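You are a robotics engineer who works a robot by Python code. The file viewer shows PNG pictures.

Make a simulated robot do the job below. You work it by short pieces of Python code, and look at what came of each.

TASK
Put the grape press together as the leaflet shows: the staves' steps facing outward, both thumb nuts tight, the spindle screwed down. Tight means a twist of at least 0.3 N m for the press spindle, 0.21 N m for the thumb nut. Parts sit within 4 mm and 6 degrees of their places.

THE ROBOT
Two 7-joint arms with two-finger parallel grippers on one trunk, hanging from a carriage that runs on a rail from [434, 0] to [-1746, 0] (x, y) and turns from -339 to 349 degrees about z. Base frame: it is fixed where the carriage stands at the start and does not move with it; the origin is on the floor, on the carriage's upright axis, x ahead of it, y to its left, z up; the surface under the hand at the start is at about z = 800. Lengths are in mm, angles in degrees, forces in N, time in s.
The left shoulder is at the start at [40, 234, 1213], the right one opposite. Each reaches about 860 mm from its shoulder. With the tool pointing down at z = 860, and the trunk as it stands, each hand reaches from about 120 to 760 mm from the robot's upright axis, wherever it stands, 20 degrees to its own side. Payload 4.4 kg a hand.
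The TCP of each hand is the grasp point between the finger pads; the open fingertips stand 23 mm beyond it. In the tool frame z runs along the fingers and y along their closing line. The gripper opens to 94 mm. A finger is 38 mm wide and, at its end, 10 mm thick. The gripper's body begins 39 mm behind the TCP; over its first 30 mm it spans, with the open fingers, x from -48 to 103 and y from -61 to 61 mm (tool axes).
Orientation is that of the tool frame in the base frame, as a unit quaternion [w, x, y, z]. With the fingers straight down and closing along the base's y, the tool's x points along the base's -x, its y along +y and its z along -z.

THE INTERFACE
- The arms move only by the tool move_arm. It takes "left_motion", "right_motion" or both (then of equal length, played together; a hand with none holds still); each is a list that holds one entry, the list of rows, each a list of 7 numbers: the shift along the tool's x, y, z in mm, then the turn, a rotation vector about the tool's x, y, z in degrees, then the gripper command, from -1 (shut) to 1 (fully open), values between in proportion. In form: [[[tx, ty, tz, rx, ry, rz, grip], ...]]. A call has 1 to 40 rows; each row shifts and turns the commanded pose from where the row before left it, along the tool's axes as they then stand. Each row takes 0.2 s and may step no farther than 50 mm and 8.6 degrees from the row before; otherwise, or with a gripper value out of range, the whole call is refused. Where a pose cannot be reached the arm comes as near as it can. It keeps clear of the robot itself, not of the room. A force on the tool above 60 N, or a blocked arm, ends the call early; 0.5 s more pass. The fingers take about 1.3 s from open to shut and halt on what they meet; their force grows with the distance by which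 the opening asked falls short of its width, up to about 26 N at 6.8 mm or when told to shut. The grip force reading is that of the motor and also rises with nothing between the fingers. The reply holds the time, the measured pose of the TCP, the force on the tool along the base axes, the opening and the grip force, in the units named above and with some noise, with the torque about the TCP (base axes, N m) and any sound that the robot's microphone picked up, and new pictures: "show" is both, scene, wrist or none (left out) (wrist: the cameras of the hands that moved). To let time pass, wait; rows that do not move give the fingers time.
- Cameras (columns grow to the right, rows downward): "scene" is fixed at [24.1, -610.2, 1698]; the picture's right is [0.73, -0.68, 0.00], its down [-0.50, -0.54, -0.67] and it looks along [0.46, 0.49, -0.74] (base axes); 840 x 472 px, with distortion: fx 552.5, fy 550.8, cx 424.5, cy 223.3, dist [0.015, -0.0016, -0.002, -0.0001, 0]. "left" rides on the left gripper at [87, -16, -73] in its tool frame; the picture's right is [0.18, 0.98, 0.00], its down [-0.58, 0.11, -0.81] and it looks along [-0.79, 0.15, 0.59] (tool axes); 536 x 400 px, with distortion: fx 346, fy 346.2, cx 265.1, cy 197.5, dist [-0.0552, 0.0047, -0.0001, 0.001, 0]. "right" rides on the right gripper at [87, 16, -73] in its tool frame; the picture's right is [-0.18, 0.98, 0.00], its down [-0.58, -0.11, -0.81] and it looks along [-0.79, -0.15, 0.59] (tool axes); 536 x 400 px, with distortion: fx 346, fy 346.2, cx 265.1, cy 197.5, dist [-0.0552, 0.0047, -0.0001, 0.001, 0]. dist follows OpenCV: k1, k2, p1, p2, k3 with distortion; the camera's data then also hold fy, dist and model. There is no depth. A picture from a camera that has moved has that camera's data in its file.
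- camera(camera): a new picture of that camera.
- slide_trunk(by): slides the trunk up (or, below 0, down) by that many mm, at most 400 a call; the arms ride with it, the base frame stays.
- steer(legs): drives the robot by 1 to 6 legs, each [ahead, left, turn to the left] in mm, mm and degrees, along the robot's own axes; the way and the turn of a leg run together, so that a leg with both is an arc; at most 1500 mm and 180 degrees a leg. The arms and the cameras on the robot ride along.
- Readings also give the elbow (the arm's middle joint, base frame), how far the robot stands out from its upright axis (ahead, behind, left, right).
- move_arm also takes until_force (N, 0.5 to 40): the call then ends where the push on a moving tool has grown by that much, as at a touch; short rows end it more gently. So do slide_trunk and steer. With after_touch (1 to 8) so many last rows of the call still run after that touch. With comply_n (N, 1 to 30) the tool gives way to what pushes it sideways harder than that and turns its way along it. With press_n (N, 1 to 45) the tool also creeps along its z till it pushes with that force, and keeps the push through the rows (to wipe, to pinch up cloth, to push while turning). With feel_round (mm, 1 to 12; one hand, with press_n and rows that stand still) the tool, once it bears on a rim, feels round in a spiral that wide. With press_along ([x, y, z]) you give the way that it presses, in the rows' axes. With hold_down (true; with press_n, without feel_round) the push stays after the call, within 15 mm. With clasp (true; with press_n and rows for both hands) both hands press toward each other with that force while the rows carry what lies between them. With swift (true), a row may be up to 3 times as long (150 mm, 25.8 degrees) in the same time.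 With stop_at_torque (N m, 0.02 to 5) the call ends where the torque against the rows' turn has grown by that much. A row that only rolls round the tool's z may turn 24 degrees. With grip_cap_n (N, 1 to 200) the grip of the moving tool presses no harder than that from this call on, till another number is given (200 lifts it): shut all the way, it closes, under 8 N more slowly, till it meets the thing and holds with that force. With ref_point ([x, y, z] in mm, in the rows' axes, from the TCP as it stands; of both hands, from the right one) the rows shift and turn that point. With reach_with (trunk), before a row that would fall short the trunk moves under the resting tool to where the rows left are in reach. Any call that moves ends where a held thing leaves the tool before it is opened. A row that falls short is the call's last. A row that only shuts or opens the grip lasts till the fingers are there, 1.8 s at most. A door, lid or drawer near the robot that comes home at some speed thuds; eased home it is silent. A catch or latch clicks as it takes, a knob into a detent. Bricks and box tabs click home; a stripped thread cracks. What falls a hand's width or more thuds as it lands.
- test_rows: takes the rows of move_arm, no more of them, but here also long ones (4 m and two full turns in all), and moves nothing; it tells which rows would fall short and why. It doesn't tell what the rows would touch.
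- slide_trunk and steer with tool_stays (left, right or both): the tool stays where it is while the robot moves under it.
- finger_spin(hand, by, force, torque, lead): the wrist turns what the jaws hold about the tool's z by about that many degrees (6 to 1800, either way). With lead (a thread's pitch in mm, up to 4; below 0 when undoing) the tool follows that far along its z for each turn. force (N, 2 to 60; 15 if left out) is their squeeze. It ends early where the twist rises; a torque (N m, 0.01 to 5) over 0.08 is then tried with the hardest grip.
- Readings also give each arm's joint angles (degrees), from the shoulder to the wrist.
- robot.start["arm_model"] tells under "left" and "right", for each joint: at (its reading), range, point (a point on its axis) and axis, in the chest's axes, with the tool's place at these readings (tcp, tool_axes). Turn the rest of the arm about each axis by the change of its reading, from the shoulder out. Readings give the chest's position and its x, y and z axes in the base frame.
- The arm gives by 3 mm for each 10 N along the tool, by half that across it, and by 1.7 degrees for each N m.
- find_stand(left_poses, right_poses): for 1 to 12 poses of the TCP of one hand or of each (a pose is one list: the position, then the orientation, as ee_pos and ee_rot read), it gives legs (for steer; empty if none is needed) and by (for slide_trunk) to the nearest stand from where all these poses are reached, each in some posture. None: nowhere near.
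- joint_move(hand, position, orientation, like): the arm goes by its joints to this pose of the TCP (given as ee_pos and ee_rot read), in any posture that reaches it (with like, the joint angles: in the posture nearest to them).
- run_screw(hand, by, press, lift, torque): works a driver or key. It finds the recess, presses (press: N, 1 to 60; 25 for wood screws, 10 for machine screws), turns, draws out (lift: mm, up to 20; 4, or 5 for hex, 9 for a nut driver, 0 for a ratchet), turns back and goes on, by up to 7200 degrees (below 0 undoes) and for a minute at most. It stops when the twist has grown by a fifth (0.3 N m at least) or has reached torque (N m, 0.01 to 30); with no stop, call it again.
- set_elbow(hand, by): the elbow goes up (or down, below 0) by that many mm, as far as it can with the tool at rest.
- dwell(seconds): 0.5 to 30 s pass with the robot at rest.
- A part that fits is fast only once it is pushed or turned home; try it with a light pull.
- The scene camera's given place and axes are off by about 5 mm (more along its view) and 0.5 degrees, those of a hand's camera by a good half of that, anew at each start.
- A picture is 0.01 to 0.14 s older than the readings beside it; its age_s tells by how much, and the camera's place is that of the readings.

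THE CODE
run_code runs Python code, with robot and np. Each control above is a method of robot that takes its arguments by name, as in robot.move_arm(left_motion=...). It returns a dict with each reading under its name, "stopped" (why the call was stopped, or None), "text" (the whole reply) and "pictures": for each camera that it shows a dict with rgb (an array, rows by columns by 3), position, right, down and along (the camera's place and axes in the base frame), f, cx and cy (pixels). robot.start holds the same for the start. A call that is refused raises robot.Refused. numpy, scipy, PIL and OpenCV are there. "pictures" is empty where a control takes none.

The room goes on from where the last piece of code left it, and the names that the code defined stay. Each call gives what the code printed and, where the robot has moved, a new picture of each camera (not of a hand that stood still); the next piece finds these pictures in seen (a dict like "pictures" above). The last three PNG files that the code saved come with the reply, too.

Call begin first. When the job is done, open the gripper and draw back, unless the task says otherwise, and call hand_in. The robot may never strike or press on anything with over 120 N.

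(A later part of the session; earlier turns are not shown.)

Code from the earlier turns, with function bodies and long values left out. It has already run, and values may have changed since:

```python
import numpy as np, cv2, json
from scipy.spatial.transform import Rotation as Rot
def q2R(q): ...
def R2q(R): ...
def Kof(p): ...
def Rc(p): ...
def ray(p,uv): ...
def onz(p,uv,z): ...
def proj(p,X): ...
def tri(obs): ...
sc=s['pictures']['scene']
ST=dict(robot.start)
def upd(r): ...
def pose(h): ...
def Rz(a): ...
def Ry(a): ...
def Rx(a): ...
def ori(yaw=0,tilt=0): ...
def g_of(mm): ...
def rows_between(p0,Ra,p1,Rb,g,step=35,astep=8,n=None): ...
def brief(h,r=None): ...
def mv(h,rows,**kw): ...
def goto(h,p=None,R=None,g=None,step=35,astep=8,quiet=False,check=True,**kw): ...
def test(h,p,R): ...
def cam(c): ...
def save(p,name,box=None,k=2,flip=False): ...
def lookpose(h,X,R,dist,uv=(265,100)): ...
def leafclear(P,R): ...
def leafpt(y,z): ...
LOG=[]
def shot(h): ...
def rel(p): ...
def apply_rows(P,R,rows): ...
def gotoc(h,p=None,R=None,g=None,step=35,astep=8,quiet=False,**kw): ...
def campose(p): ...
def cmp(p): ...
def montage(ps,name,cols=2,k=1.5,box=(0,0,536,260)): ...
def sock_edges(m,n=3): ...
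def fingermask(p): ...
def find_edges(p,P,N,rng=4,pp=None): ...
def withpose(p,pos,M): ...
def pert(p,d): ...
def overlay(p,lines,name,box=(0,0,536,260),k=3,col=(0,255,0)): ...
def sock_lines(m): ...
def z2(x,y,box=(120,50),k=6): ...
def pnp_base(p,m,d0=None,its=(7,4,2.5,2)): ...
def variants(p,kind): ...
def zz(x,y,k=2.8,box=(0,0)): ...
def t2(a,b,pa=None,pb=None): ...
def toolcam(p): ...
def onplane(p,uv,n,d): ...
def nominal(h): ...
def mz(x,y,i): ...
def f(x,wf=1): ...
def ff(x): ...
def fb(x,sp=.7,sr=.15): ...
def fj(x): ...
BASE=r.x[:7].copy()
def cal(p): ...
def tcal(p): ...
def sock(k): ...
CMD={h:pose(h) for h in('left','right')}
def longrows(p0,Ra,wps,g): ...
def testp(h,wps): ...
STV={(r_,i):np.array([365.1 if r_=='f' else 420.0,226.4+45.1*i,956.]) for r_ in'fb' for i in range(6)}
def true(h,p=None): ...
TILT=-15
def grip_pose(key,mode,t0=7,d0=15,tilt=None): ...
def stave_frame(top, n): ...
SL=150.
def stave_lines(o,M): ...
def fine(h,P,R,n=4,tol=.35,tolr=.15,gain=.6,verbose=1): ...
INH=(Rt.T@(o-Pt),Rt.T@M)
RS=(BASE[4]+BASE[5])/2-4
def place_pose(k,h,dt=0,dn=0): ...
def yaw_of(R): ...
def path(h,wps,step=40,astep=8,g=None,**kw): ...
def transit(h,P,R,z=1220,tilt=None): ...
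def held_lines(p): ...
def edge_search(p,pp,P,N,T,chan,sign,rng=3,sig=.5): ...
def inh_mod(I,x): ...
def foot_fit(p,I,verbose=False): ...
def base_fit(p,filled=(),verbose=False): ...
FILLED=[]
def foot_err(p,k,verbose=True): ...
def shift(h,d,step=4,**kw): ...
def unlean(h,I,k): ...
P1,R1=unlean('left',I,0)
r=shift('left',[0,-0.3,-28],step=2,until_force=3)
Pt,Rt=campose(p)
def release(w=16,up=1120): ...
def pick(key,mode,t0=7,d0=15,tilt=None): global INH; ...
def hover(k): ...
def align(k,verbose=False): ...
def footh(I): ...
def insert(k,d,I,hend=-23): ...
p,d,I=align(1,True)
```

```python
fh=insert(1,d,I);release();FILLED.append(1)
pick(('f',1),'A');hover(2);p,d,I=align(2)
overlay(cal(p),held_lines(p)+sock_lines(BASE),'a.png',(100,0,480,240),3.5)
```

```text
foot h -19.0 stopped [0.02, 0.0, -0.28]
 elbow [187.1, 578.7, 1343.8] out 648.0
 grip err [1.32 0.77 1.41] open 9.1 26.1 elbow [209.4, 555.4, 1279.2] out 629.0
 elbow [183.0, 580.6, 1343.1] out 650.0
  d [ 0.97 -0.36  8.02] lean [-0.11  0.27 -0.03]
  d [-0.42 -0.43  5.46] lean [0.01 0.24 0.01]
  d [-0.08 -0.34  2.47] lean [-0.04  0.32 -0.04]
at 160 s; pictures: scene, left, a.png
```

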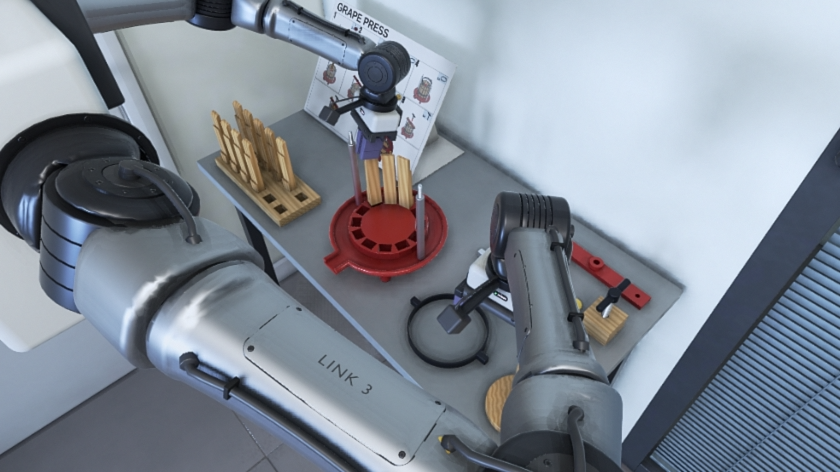

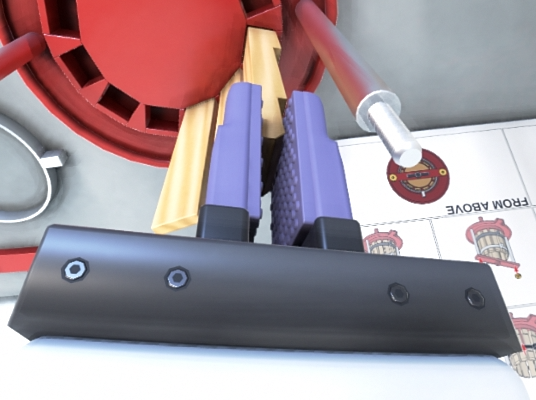

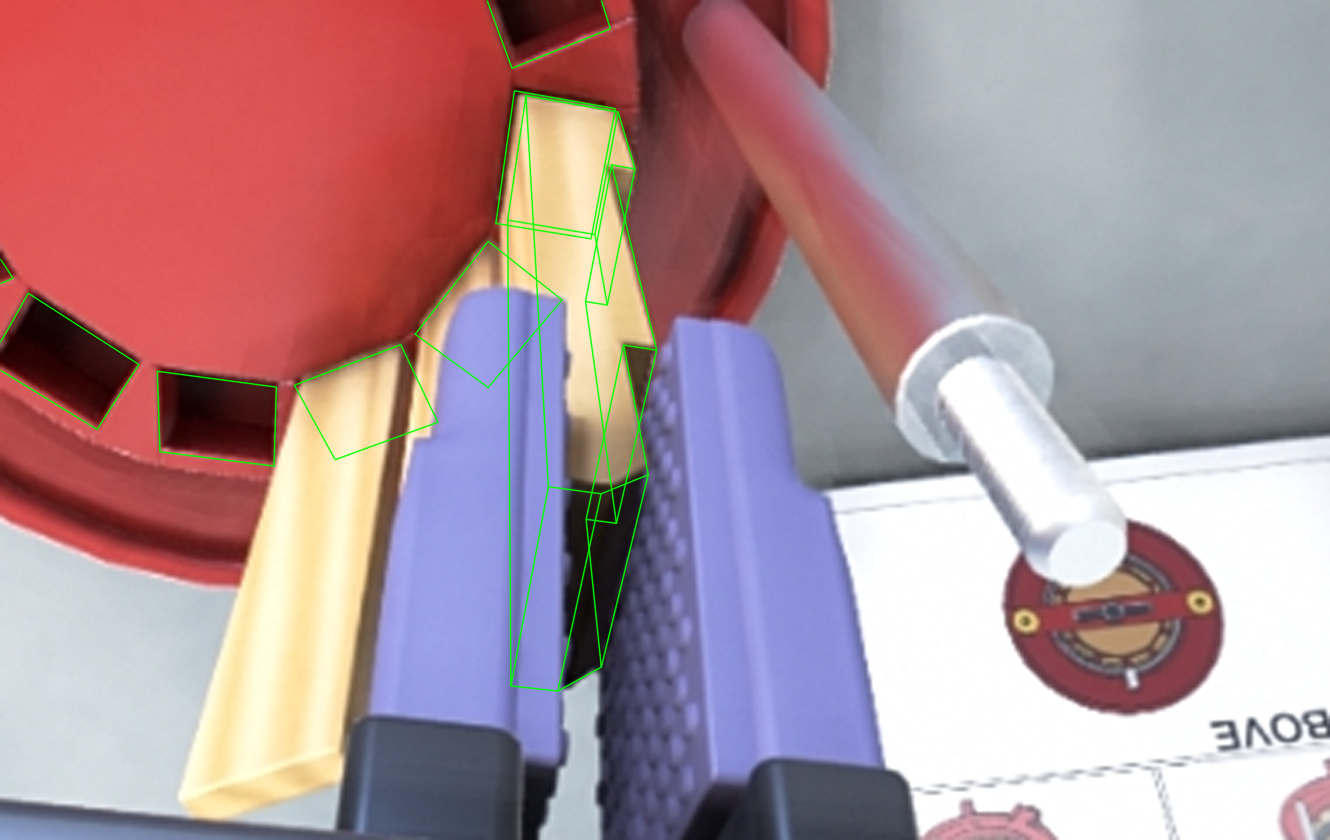

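```python
fh=insert(2,d,I);release();FILLED.append(2)
save(sc,'a.png',(0,0,320,320),3.5)
transit('left',np.array([330,280,1160.]),ori(85,10),z=1160,tilt=0);w=shot('left');print(ST['left_elbow'],ST['stands out'])
save(w,'b.png',(0,0,536,260),2.5)
```

```text
foot h -19.5 stopped [-0.48, -0.36, 0.22]
[225.7, 560.7, 1344.1] [430.0, 94.0, 625.0, 671.0]
at 171 s; pictures: scene, left, a.png, b.png
```

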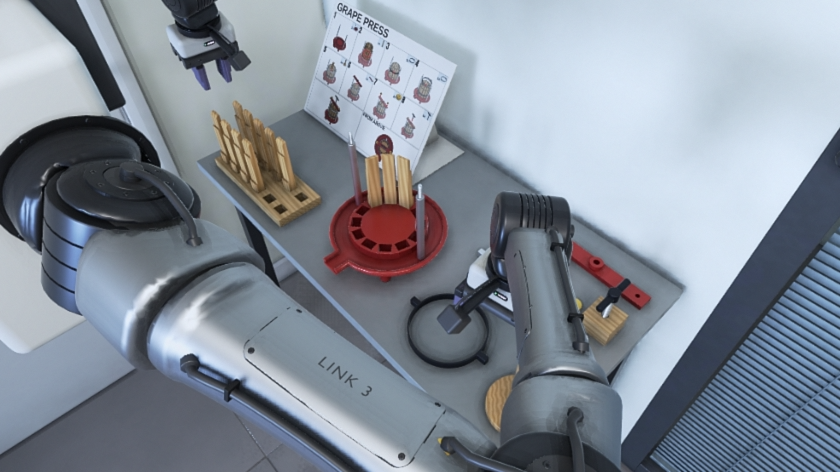

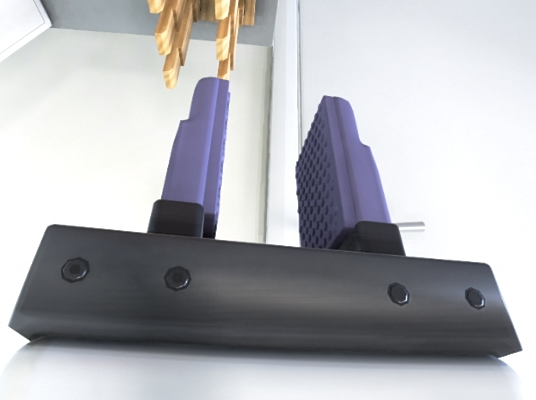

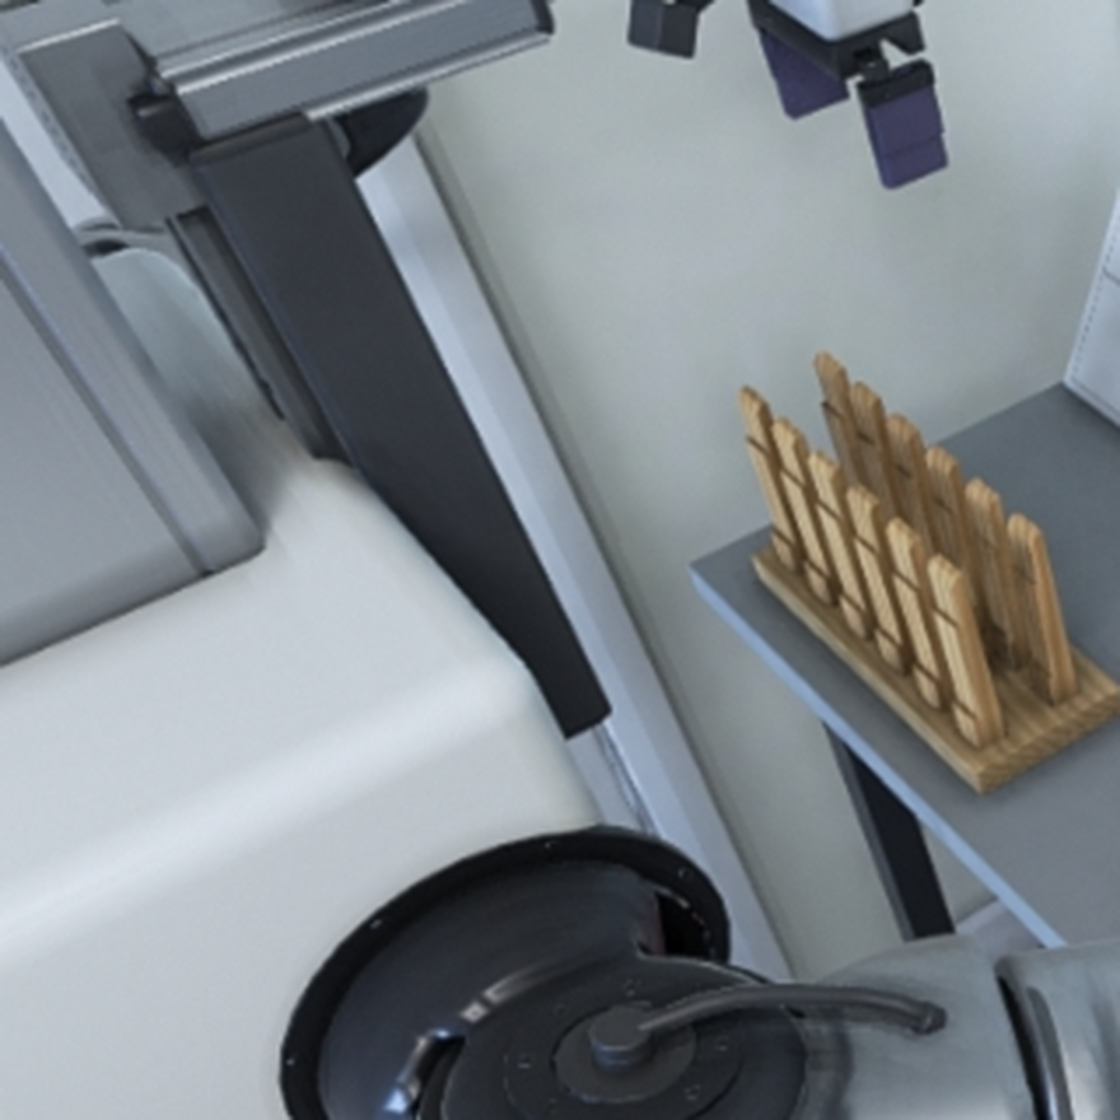

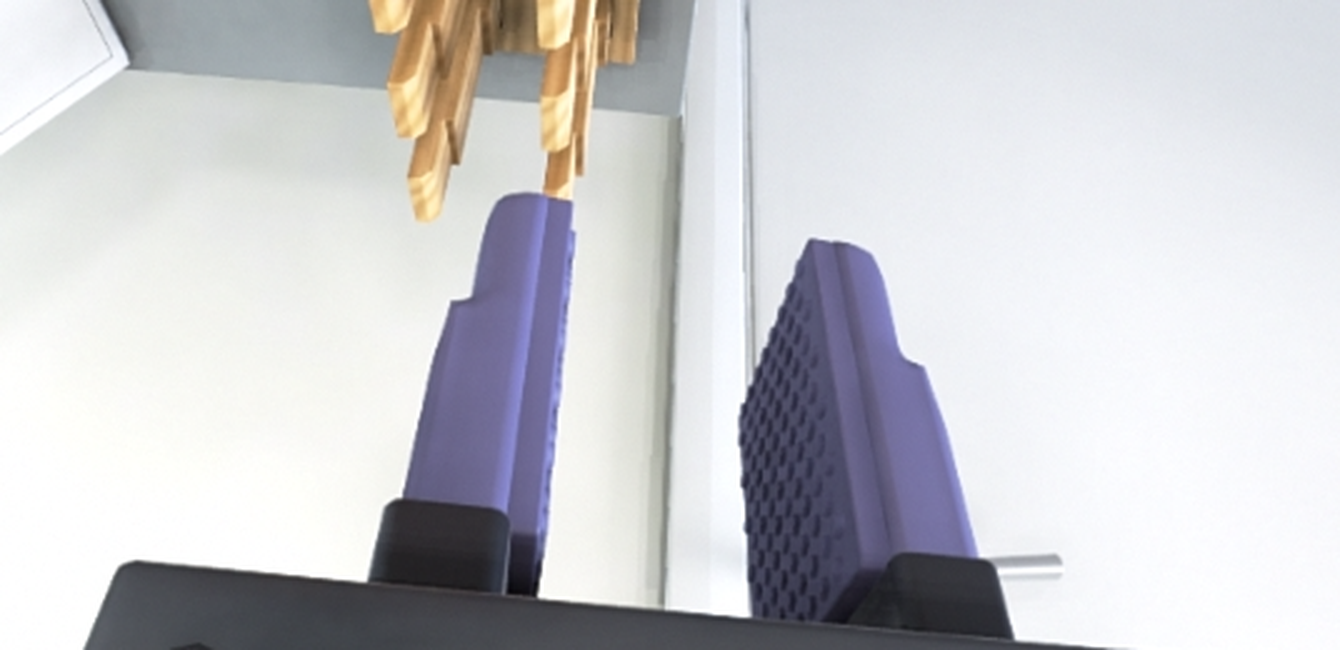

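```python
print(onplane(cal(w),zz(1060,566,2.5),[0,1,0],650),onplane(cal(w),zz(712,400,2.5),[0,1,0],685))
pick(('b',1),'A');hover(3);p,d,I=align(3)
Pt,Rt=campose(p);print('post tip in tool frame',Rt.T@(np.array([483.9,100.1,1042.5])-Pt))
overlay(cal(p),held_lines(p)+sock_lines(BASE),'a.png',(100,0,480,300),3.5)
```

```text
[  49.88  650.   1015.39] [265.17 685.   893.21]
 elbow [217.9, 560.2, 1328.1] out 632.0
 grip err [-1.97  1.36 -0.9 ] open 9.1 25.6 elbow [231.7, 535.2, 1265.2] out 610.0
 elbow [217.1, 564.7, 1332.2] out 635.0
  d [ 0.23 -1.19  8.31] lean [0.01 0.03 0.02]
  d [ 0.88 -0.31  5.01] lean [-0.15  0.03  0.04]
  d [0.04 0.39 3.85] lean [-0.03  0.08  0.06]
post tip in tool frame [-23.49  33.23 -20.66]
at 192 s; pictures: scene, left, a.png
```

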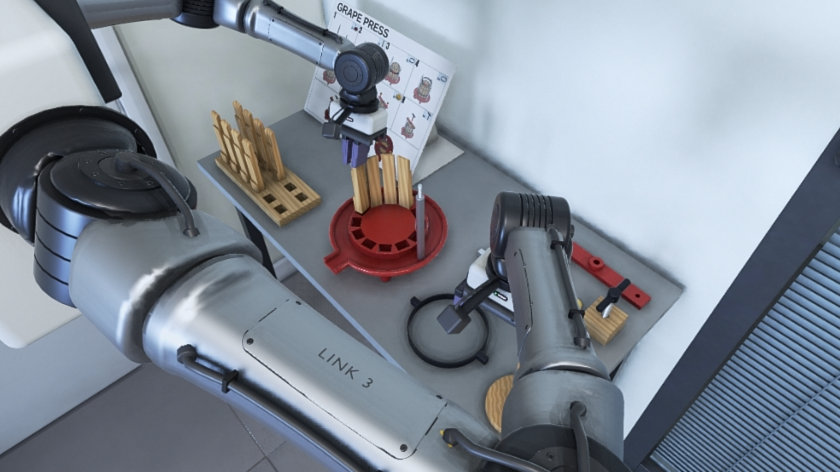

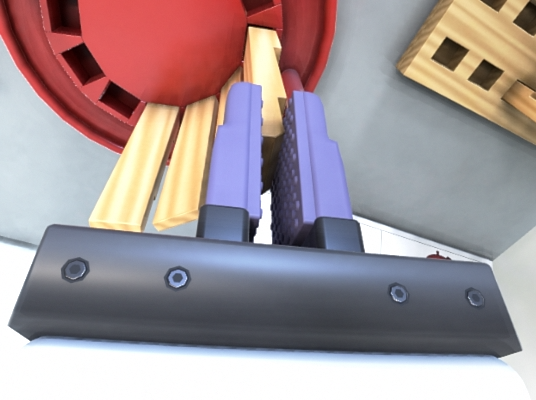

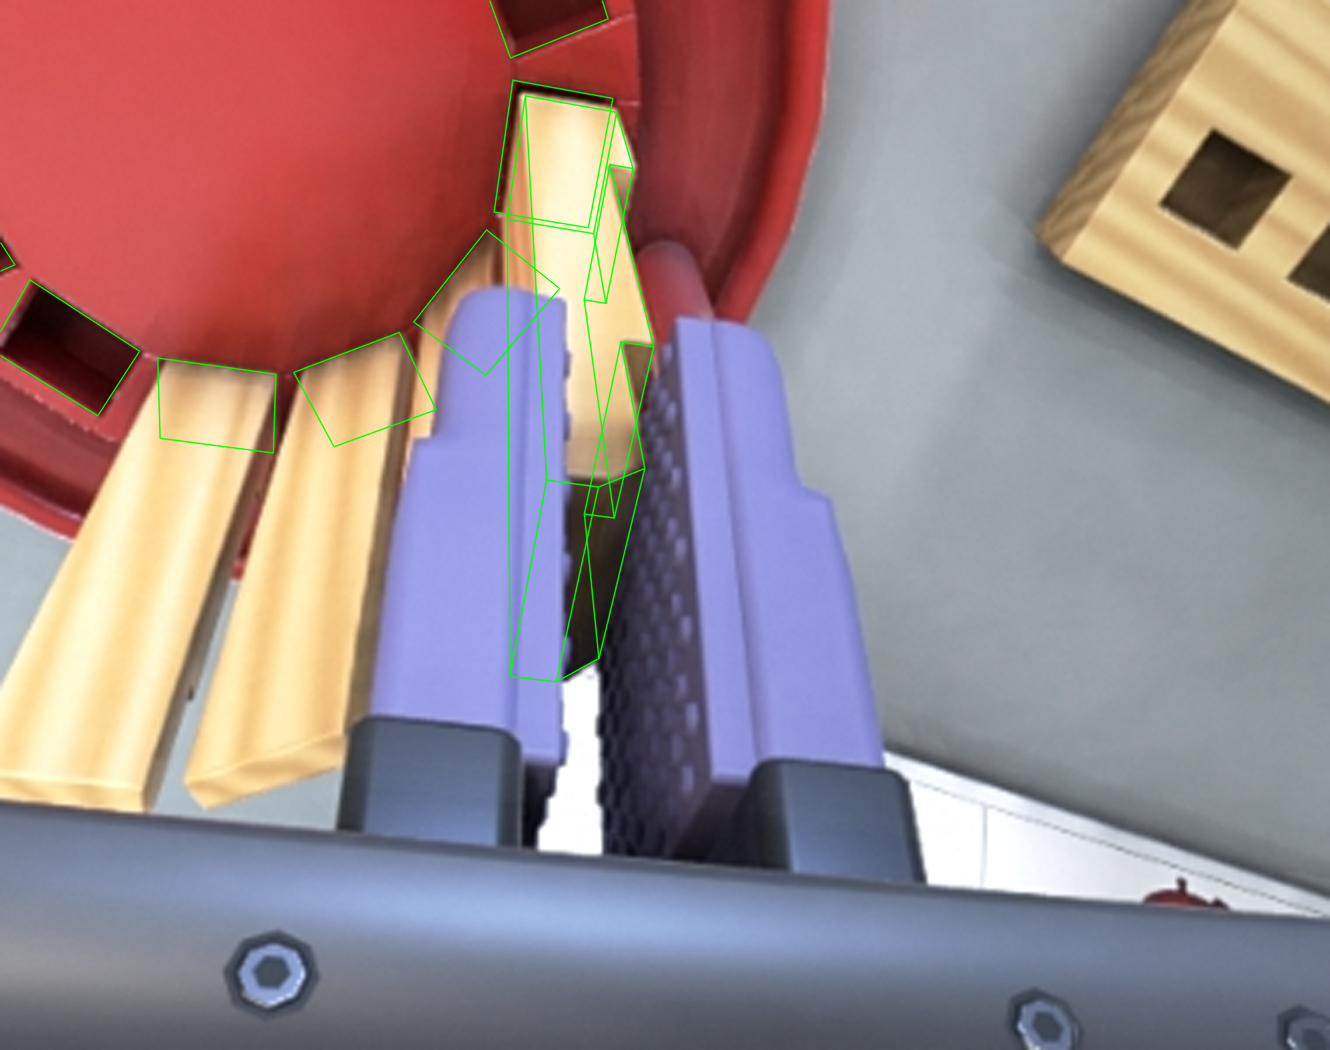

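```python
fh=insert(3,d,I,hend=-11)
gotoc('left',g=g_of(15),quiet=True);p=shot('left');brief('left');print([l for l in ST['text'].split('\n') if 'sound' in l])
shift('left',[0,0,30],step=8);p=shot('left')
def seated_lines(k,h=-20):
    th,er,et=sock(k);return stave_lines(*stave_frame(np.r_[BASE[:2],BASE[2]+SL+h]+er*RS,er))
overlay(cal(p),sum([seated_lines(k) for k in range(4)],[]),'a.png',(60,0,420,260),3.8)
gotoc('left',[*CMD['left'][0][:2],1120],g=g_of(30),quiet=True);FILLED.append(3)
```

```text
foot h -11.5 free [0.62, 0.74, -0.51]
left t 195.9 p [ 465.    61.1 1012.1] yaw 14.0 z [-0.24 -0.06 -0.97] F [0.5, -0.5, 0.1] T [-0.03, 0.01, 0.01] open 15.0 ff 0.0 stop None
[]
at 199 s; pictures: scene, left, a.png
```

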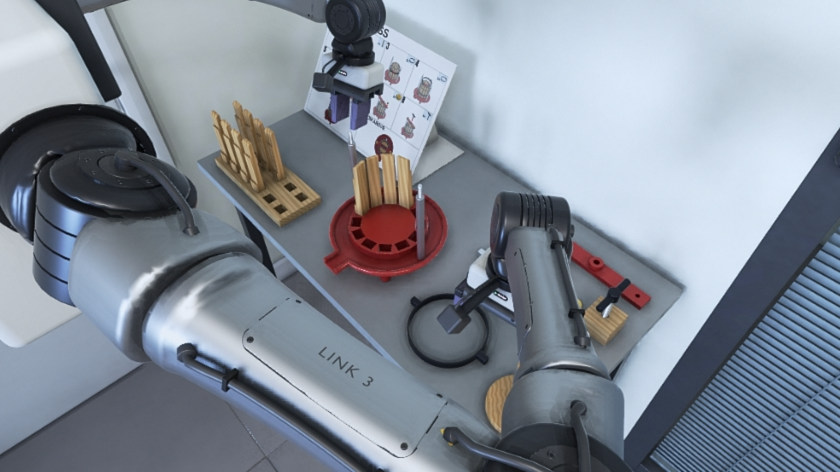

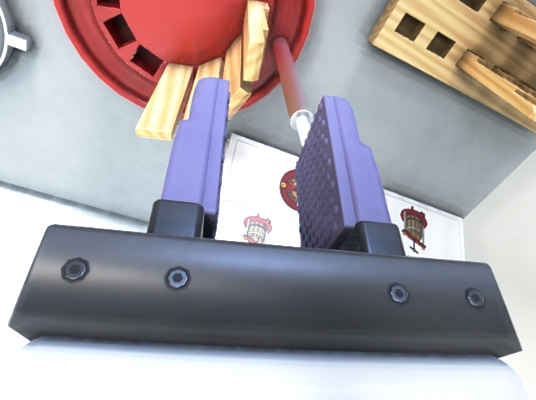

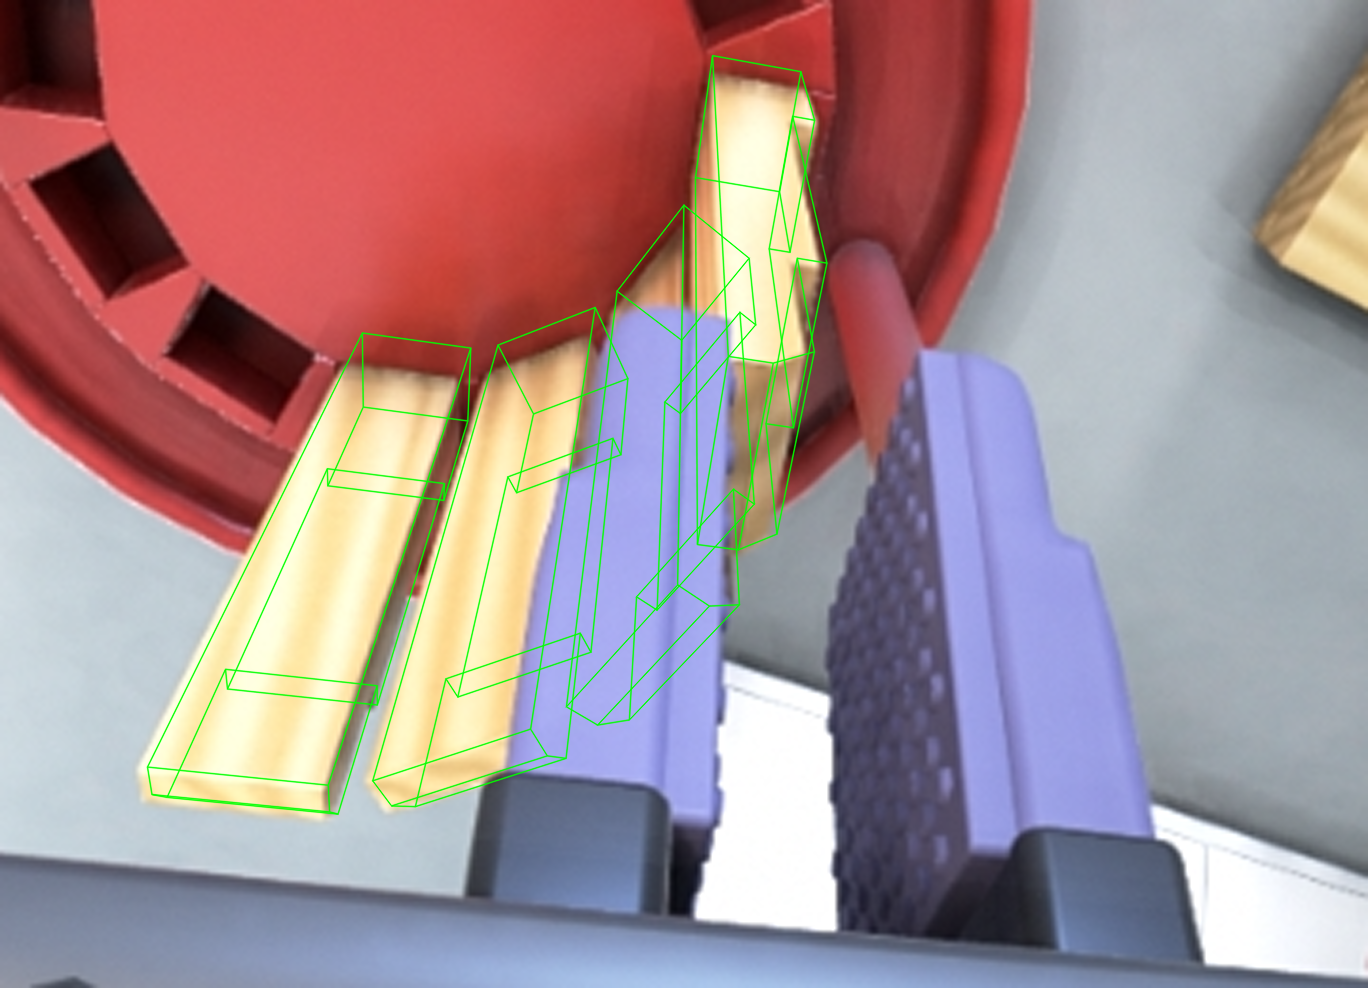

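```python
pick(('f',2),'A');hover(4);p,d,I=align(4);fh=insert(4,d,I);assert fh<-17;release();FILLED.append(4)
pick(('b',2),'A');hover(5);p,d,I=align(5);fh=insert(5,d,I);assert fh<-17;release();FILLED.append(5)
```

```text
elbow [147.6, 591.6, 1340.5] out 664.0
 grip err [-1.89 -1.4   0.01] open 9.1 26.1 elbow [179.9, 570.4, 1283.4] out 644.0
 elbow [147.5, 592.6, 1344.9] out 664.0
  d [0.91 0.39 8.78] lean [ 0.1  -0.25 -0.01]
  d [ 0.1  -0.43  5.66] lean [ 0.16 -0.3   0.02]
  d [-1.03  0.29  3.23] lean [ 0.17 -0.21 -0.  ]
  d [-0.42 -0.46  3.22] lean [ 0.11 -0.13  0.01]
 foot h -19.2 stopped [-0.27, 0.3, 0.15]
 elbow [184.9, 579.4, 1328.4] out 650.0
 grip err [ 0.45  1.29 -0.6 ] open 8.9 25.9 elbow [203.8, 553.3, 1266.0] out 625.0
 elbow [182.9, 578.3, 1327.0] out 652.0
  d [ 0.92 -0.23  8.51] lean [-0.4  -0.21  0.02]
  d [ 0.71 -0.03  4.75] lean [-0.39 -0.28  0.01]
 foot h -2.3 stopped [0.21, 0.16, -0.12]
  d [1.83 1.47 4.9 ]
  d [1.04 0.66 2.7 ]
  d [0.47 0.02 3.41]
 foot h -20.3 stopped [-0.23, 0.27, 0.13]
at 263 s; pictures: scene, left
```

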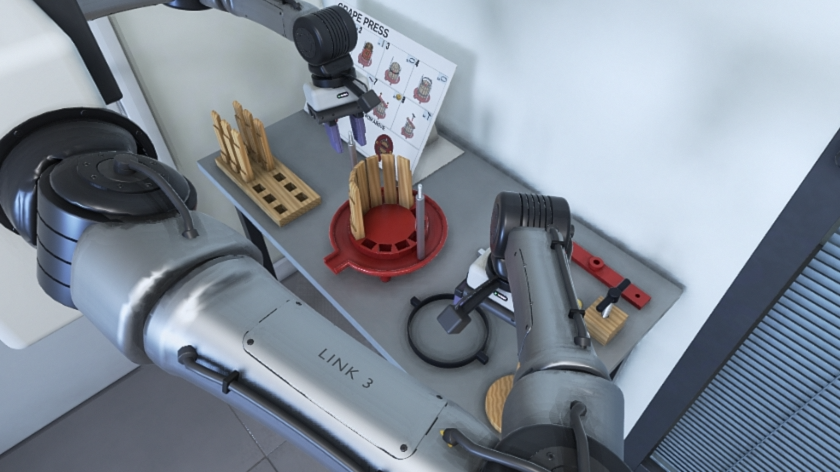

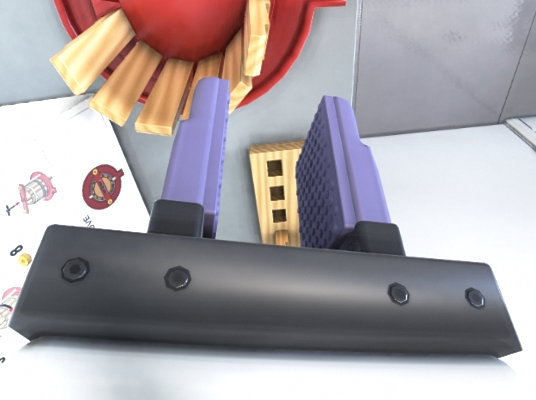

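```python
transit('left',np.array([400,250,1120.]),ori(-10,TILT),z=1120)
pick(('f',3),'B');hover(11);p,d,I=align(11,True)
overlay(cal(p),held_lines(p)+sock_lines(BASE),'a.png',(140,0,500,240),3.8)
```

```text
elbow [180.2, 581.6, 1348.5] out 652.0
 grip err [-1.44 -0.9  -0.96] open 8.8 26.0 elbow [212.2, 557.1, 1285.4] out 633.0
 elbow [177.8, 585.4, 1351.9] out 653.0
  foot [-0.82 -0.11] [7, 7, 7] [0.1, -0.42, -0.43]
  base [-0.59 -0.23  0.05] 23 0.14
  foot dt -2.84 dn -4.39 h 13.77 lean t,n,yaw [ 0.32  1.02 -0.3 ]
  foot [-0.83 -0.1 ] [7, 7, 7] [0.1, -0.37, -0.39]
  base [0.1  0.07 0.1 ] 21 0.19
  foot dt 0.87 dn -0.74 h 11.01 lean t,n,yaw [-0.13  0.21 -0.26]
  d [-0.47  1.04 11.01] lean [-0.13  0.21 -0.26]
  foot [-0.91 -0.11] [7, 7, 7] [0.06, -0.32, -0.22]
  base [ 1.64 -0.59  0.05] 22 0.21
  foot dt 0.52 dn -0.52 h 4.21 lean t,n,yaw [-0.15  0.25 -0.25]
  d [-0.36  0.65  4.21] lean [-0.15  0.25 -0.25]
at 290 s; pictures: scene, left, a.png
```

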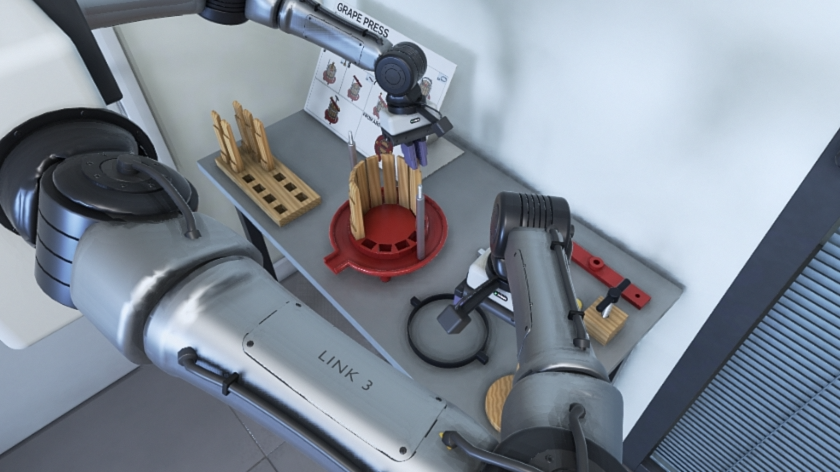

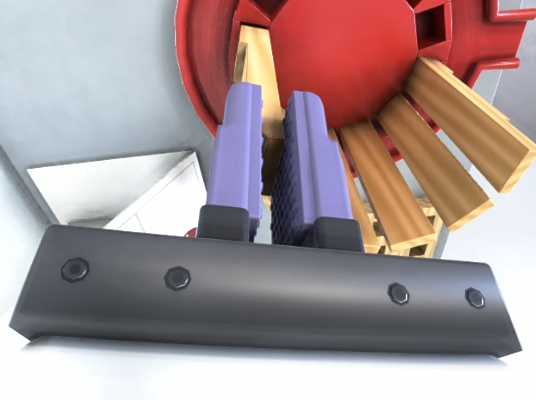

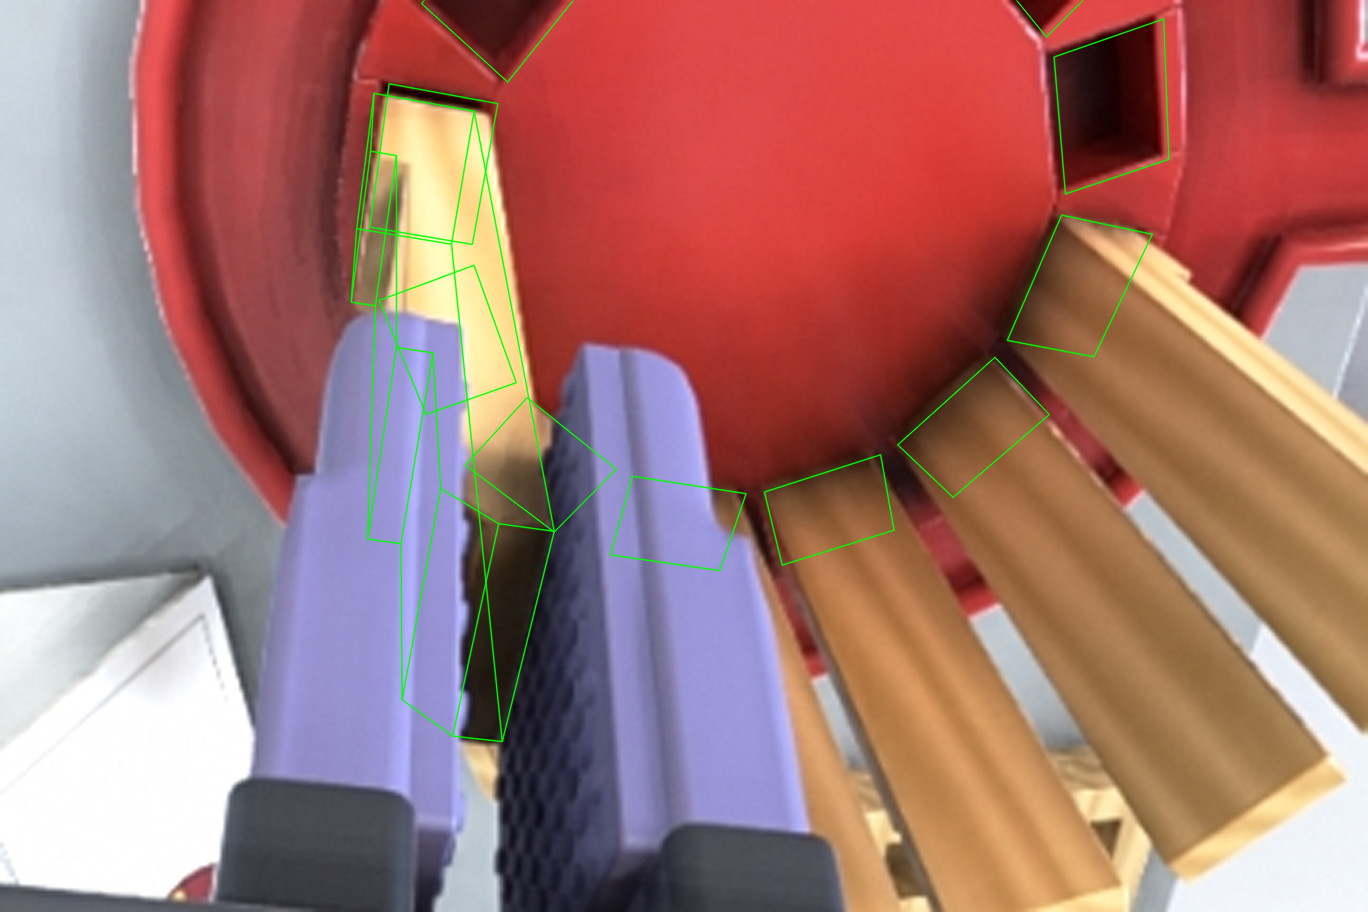

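```python
fh=insert(11,d,I);assert fh<-17;release();FILLED.append(11)
def hover(k,away=1.5):
    global INH
    h='left';mode='A' if INH[1][1,1]>0 else 'B'
    INH=inh_mod(INH,[0.3,-0.2] if mode=='A' else [-0.7,-0.15])
    P,R=place_pose(k,14,dt=away*(1 if mode=='A' else -1),dn=1)
    P0,Ra=CMD[h]
    if P0[1]>300: path(h,[([P0[0],290,1160],Ra)])
    r=transit(h,P,R);assert not r['stopped']
    r=gotoc(h,P+[0,0,130],R,quiet=True,step=20)
    p=shot(h);Pt,Rt=campose(p);e=P+[0,0,130]-Pt;D=R@Rt.T;print(' hover err',e,Rot.from_matrix(D).as_rotvec(degrees=True))
    r=gotoc(h,CMD[h][0]+e*.7-[0,0,130],D@CMD[h][1],step=5,quiet=True,until_force=3);assert not r['stopped']
pick(('b',3),'B');hover(10);p,d,I=align(10,True)
overlay(cal(p),held_lines(p)+sock_lines(BASE),'a.png',(140,0,500,240),3.8)
```

```text
foot h -1.8 stopped [-0.03, -0.35, -0.4]
  d [-0.21  0.75  4.39]
  d [ 0.59 -0.3   3.33]
  d [ 0.66 -0.02  3.33]
  d [-0.62 -0.38  3.77]
  d [-0.37  0.84  1.76]
 foot h -18.8 stopped [-0.29, 0.2, 0.19]
 elbow [219.4, 567.0, 1366.7] out 640.0
 grip err [-0.61  0.07  1.1 ] open 8.9 25.9 elbow [255.1, 536.6, 1300.0] out 615.0
 elbow [220.3, 562.0, 1370.2] out 640.0
 hover err [ 1.08  0.94 -1.11] [-0.22  0.21 -0.04]
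  foot [ 0.43 -0.  ] [7, 7, 7] [0.09, -0.32, -0.27]
  base [ 0.83 -1.26 -0.04] 10 0.17
  foot dt -0.82 dn 0.27 h 12.86 lean t,n,yaw [-0.23 -0.37  0.15]
  foot [ 0.39 -0.  ] [7, 7, 7] [0.07, -0.23, -0.2]
  base [ 1.3  -0.47 -0.03] 8 0.21
  foot dt -0.57 dn -0.17 h 7.46 lean t,n,yaw [ 0.09 -0.49  0.13]
  d [-0.53 -0.27  7.46] lean [ 0.09 -0.49  0.13]
  foot [0.39 0.  ] [7, 7, 7] [0.08, -0.26, -0.25]
  base [ 0.72 -1.09 -0.02] 7 0.19
  foot dt -0.98 dn 0.01 h 6.44 lean t,n,yaw [ 0.22 -0.37  0.08]
  d [-0.69 -0.69  6.44] lean [ 0.22 -0.37  0.08]
  foot [ 0.39 -0.01] [7, 7, 7] [0.09, -0.27, -0.29]
  base [ 0.94 -0.43  0.03] 6 0.09
  foot dt -0.74 dn -0.05 h 4.75 lean t,n,yaw [ 0.27 -0.43  0.03]
  d [-0.57 -0.48  4.75] lean [ 0.27 -0.43  0.03]
at 336 s; pictures: scene, left, a.png
```

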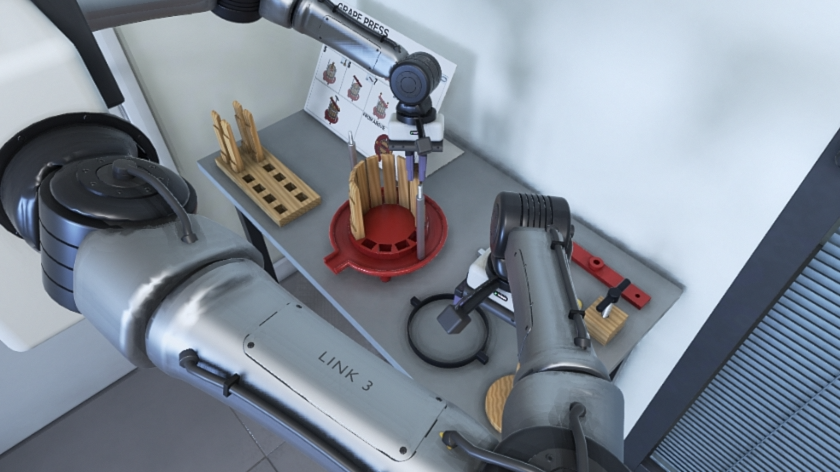

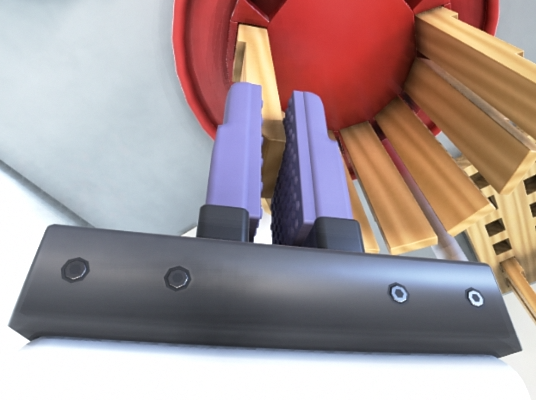

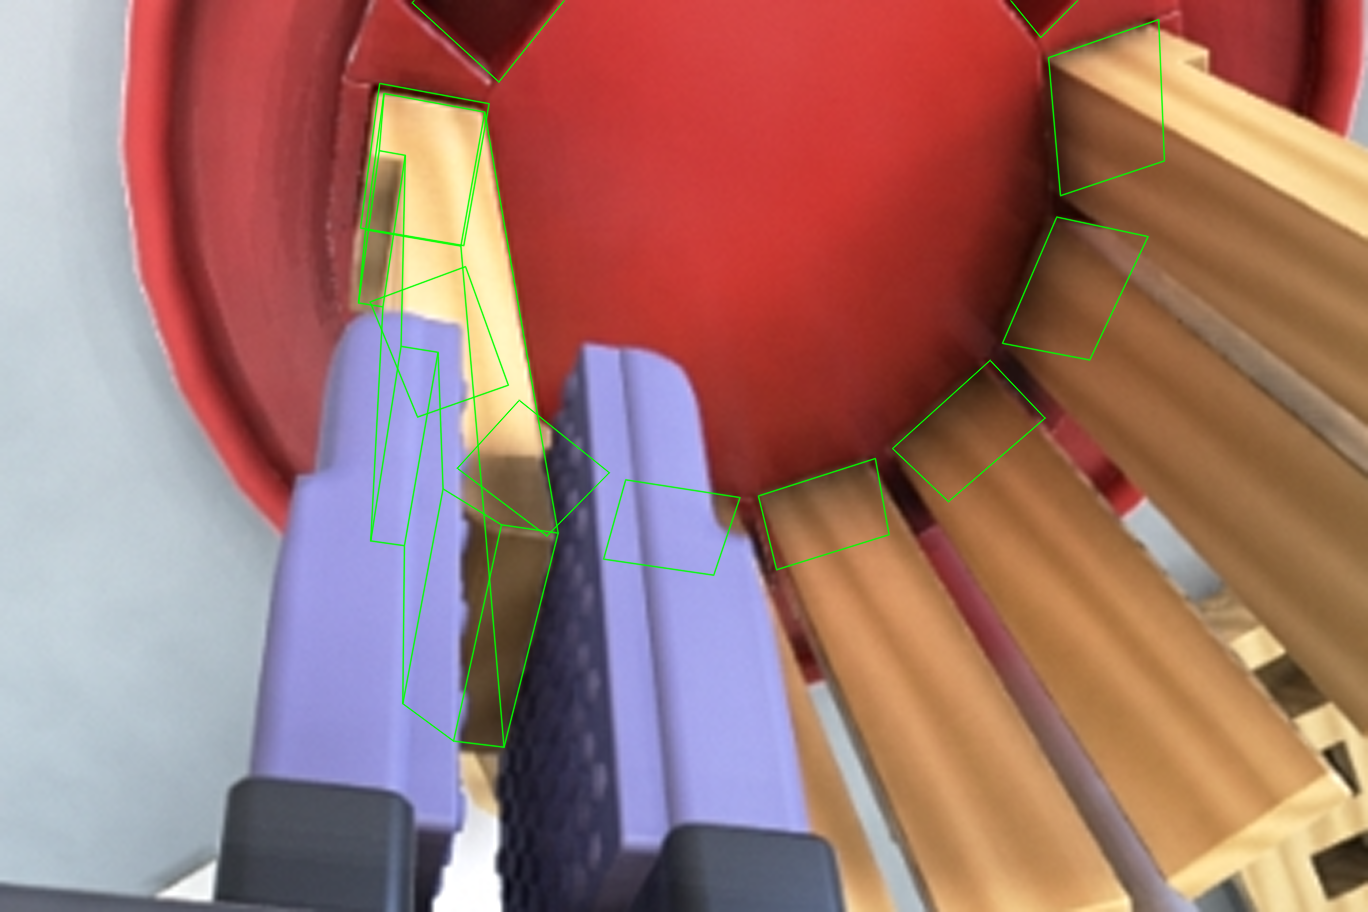

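```python
fh=insert(10,d,I);assert fh<-17;release();FILLED.append(10)
pick(('f',4),'B');hover(9);p,d,I=align(9,True)
overlay(cal(p),held_lines(p)+sock_lines(BASE),'a.png',(100,0,460,240),3.8)
```

```text
foot h -2.3 stopped [0.18, -0.35, 0.24]
  d [0.26 0.35 5.09]
 foot h -20.1 stopped [0.26, 0.12, 0.25]
 elbow [151.4, 592.3, 1374.6] out 668.0
 grip err [-1.03 -1.64  0.44] open 9.0 26.1 elbow [210.1, 566.2, 1322.8] out 646.0
 elbow [146.6, 596.3, 1377.9] out 669.0
 hover err [ 2.11  2.35 -0.21] [ 0.04 -0.36 -0.02]
  foot [ 0.07 -0.09] [7, 7, 7] [0.07, -0.29, -0.24]
  base [ 0.02 -0.86 -0.01] 8 0.11
  foot dt -1.55 dn 0.50 h 15.08 lean t,n,yaw [-0.04  0.09  0.15]
  foot [ 0.03 -0.1 ] [7, 7, 7] [0.04, -0.14, -0.14]
  base [ 0.76 -1.21  0.04] 8 0.17
  foot dt 0.41 dn -0.16 h 9.15 lean t,n,yaw [-0.22 -0.   -0.16]
  d [0.36 0.26 9.15] lean [-0.22 -0.   -0.16]
  foot [ 0.02 -0.1 ] [7, 7, 7] [0.04, -0.16, -0.14]
  base [ 0.22  1.11 -0.  ] 5 0.15
  foot dt -0.57 dn 0.37 h 6.40 lean t,n,yaw [-0.15  0.14 -0.18]
  d [-0.46 -0.49  6.4 ] lean [-0.15  0.14 -0.18]
  foot [ 0.01 -0.1 ] [7, 7, 7] [0.05, -0.14, -0.15]
  base [-0.11 -1.11 -0.01] 8 0.08
  foot dt 1.18 dn -0.56 h 0.51 lean t,n,yaw [-0.26  0.06 -0.14]
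  d [1.01 0.83 0.51] lean [-0.26  0.06 -0.14]
  foot [-0.01 -0.1 ] [7, 7, 7] [0.05, -0.14, -0.15]
  base [-0.72 -0.84 -0.04] 4 0.08
  foot dt -0.23 dn -0.10 h 2.59 lean t,n,yaw [-0.17  0.06 -0.08]
  d [-0.24  0.04  2.59] lean [-0.17  0.06 -0.08]
at 377 s; pictures: scene, left, a.png
```

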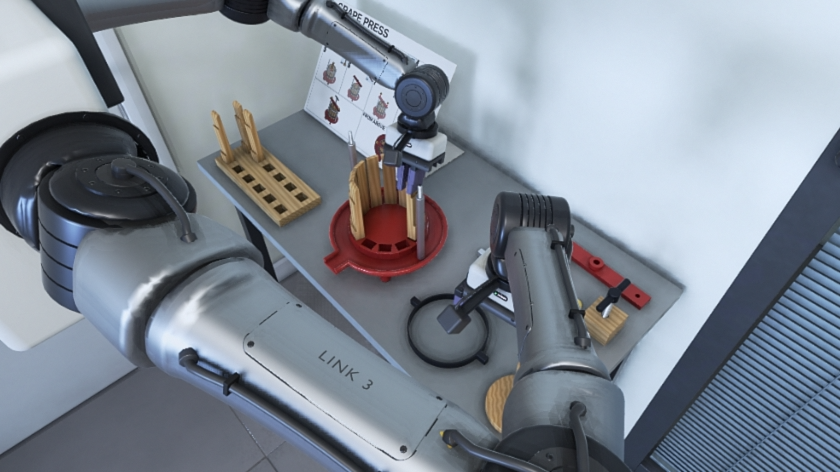

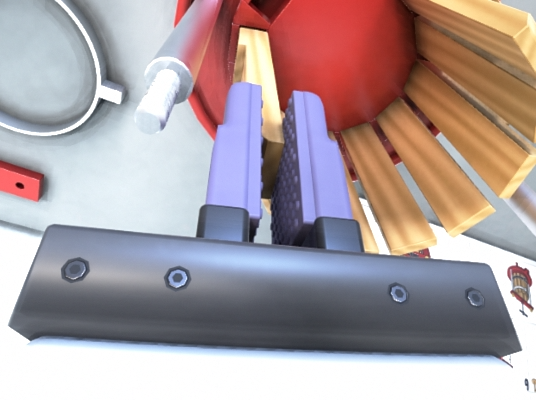

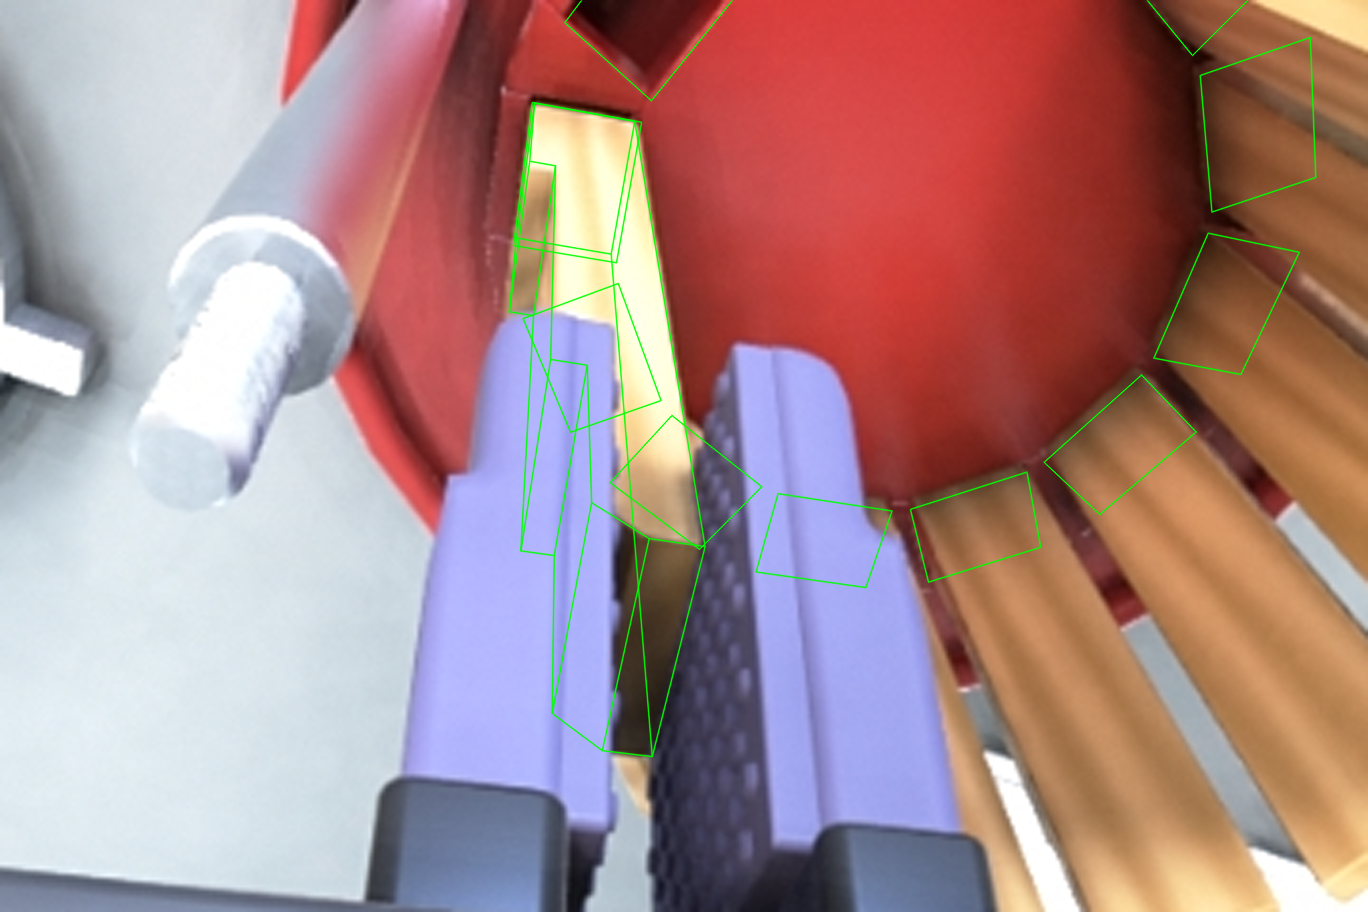

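```python
SL=148.3
p=shot('left');d,lean,I,m_=foot_err(p,9)
fh=insert(9,d,I,hend=-21.5);assert fh<-15;release();FILLED.append(9)
pick(('b',4),'B');hover(8);p,d,I=align(8,False)
Pt,Rt=campose(p);print('post tip in tool frame',Rt.T@(np.array([480.3,-99.8,1042.5])-Pt))
overlay(cal(p),held_lines(p)+sock_lines(BASE),'a.png',(100,0,460,240),3.8)
```

```text
foot [0.01 0.05] [7, 7, 7] [0.02, -0.05, -0.05]
  base [-0.78 -0.78 -0.04] 4 0.1
  foot dt -0.55 dn -0.08 h 4.18 lean t,n,yaw [-0.01  0.04 -0.07]
 foot h -17.7 stopped [0.27, -0.15, -0.17]
 elbow [195.2, 571.6, 1392.6] out 654.0
 grip err [-1.27 -1.08  0.9 ] open 9.0 26.1 elbow [240.9, 547.8, 1325.2] out 627.0
 elbow [188.5, 577.7, 1386.0] out 656.0
 hover err [ 0.51 -1.1  -0.89] [0.13 0.19 0.05]
  d [-0.44  0.35  9.34] lean [ 0.35 -0.09  0.38]
  d [-0.08  0.86  5.47] lean [ 0.33 -0.04  0.5 ]
  d [0.62 0.09 2.93] lean [ 0.27 -0.09  0.36]
post tip in tool frame [-20.75 -36.5  -24.13]
at 413 s; pictures: scene, left, a.png
```

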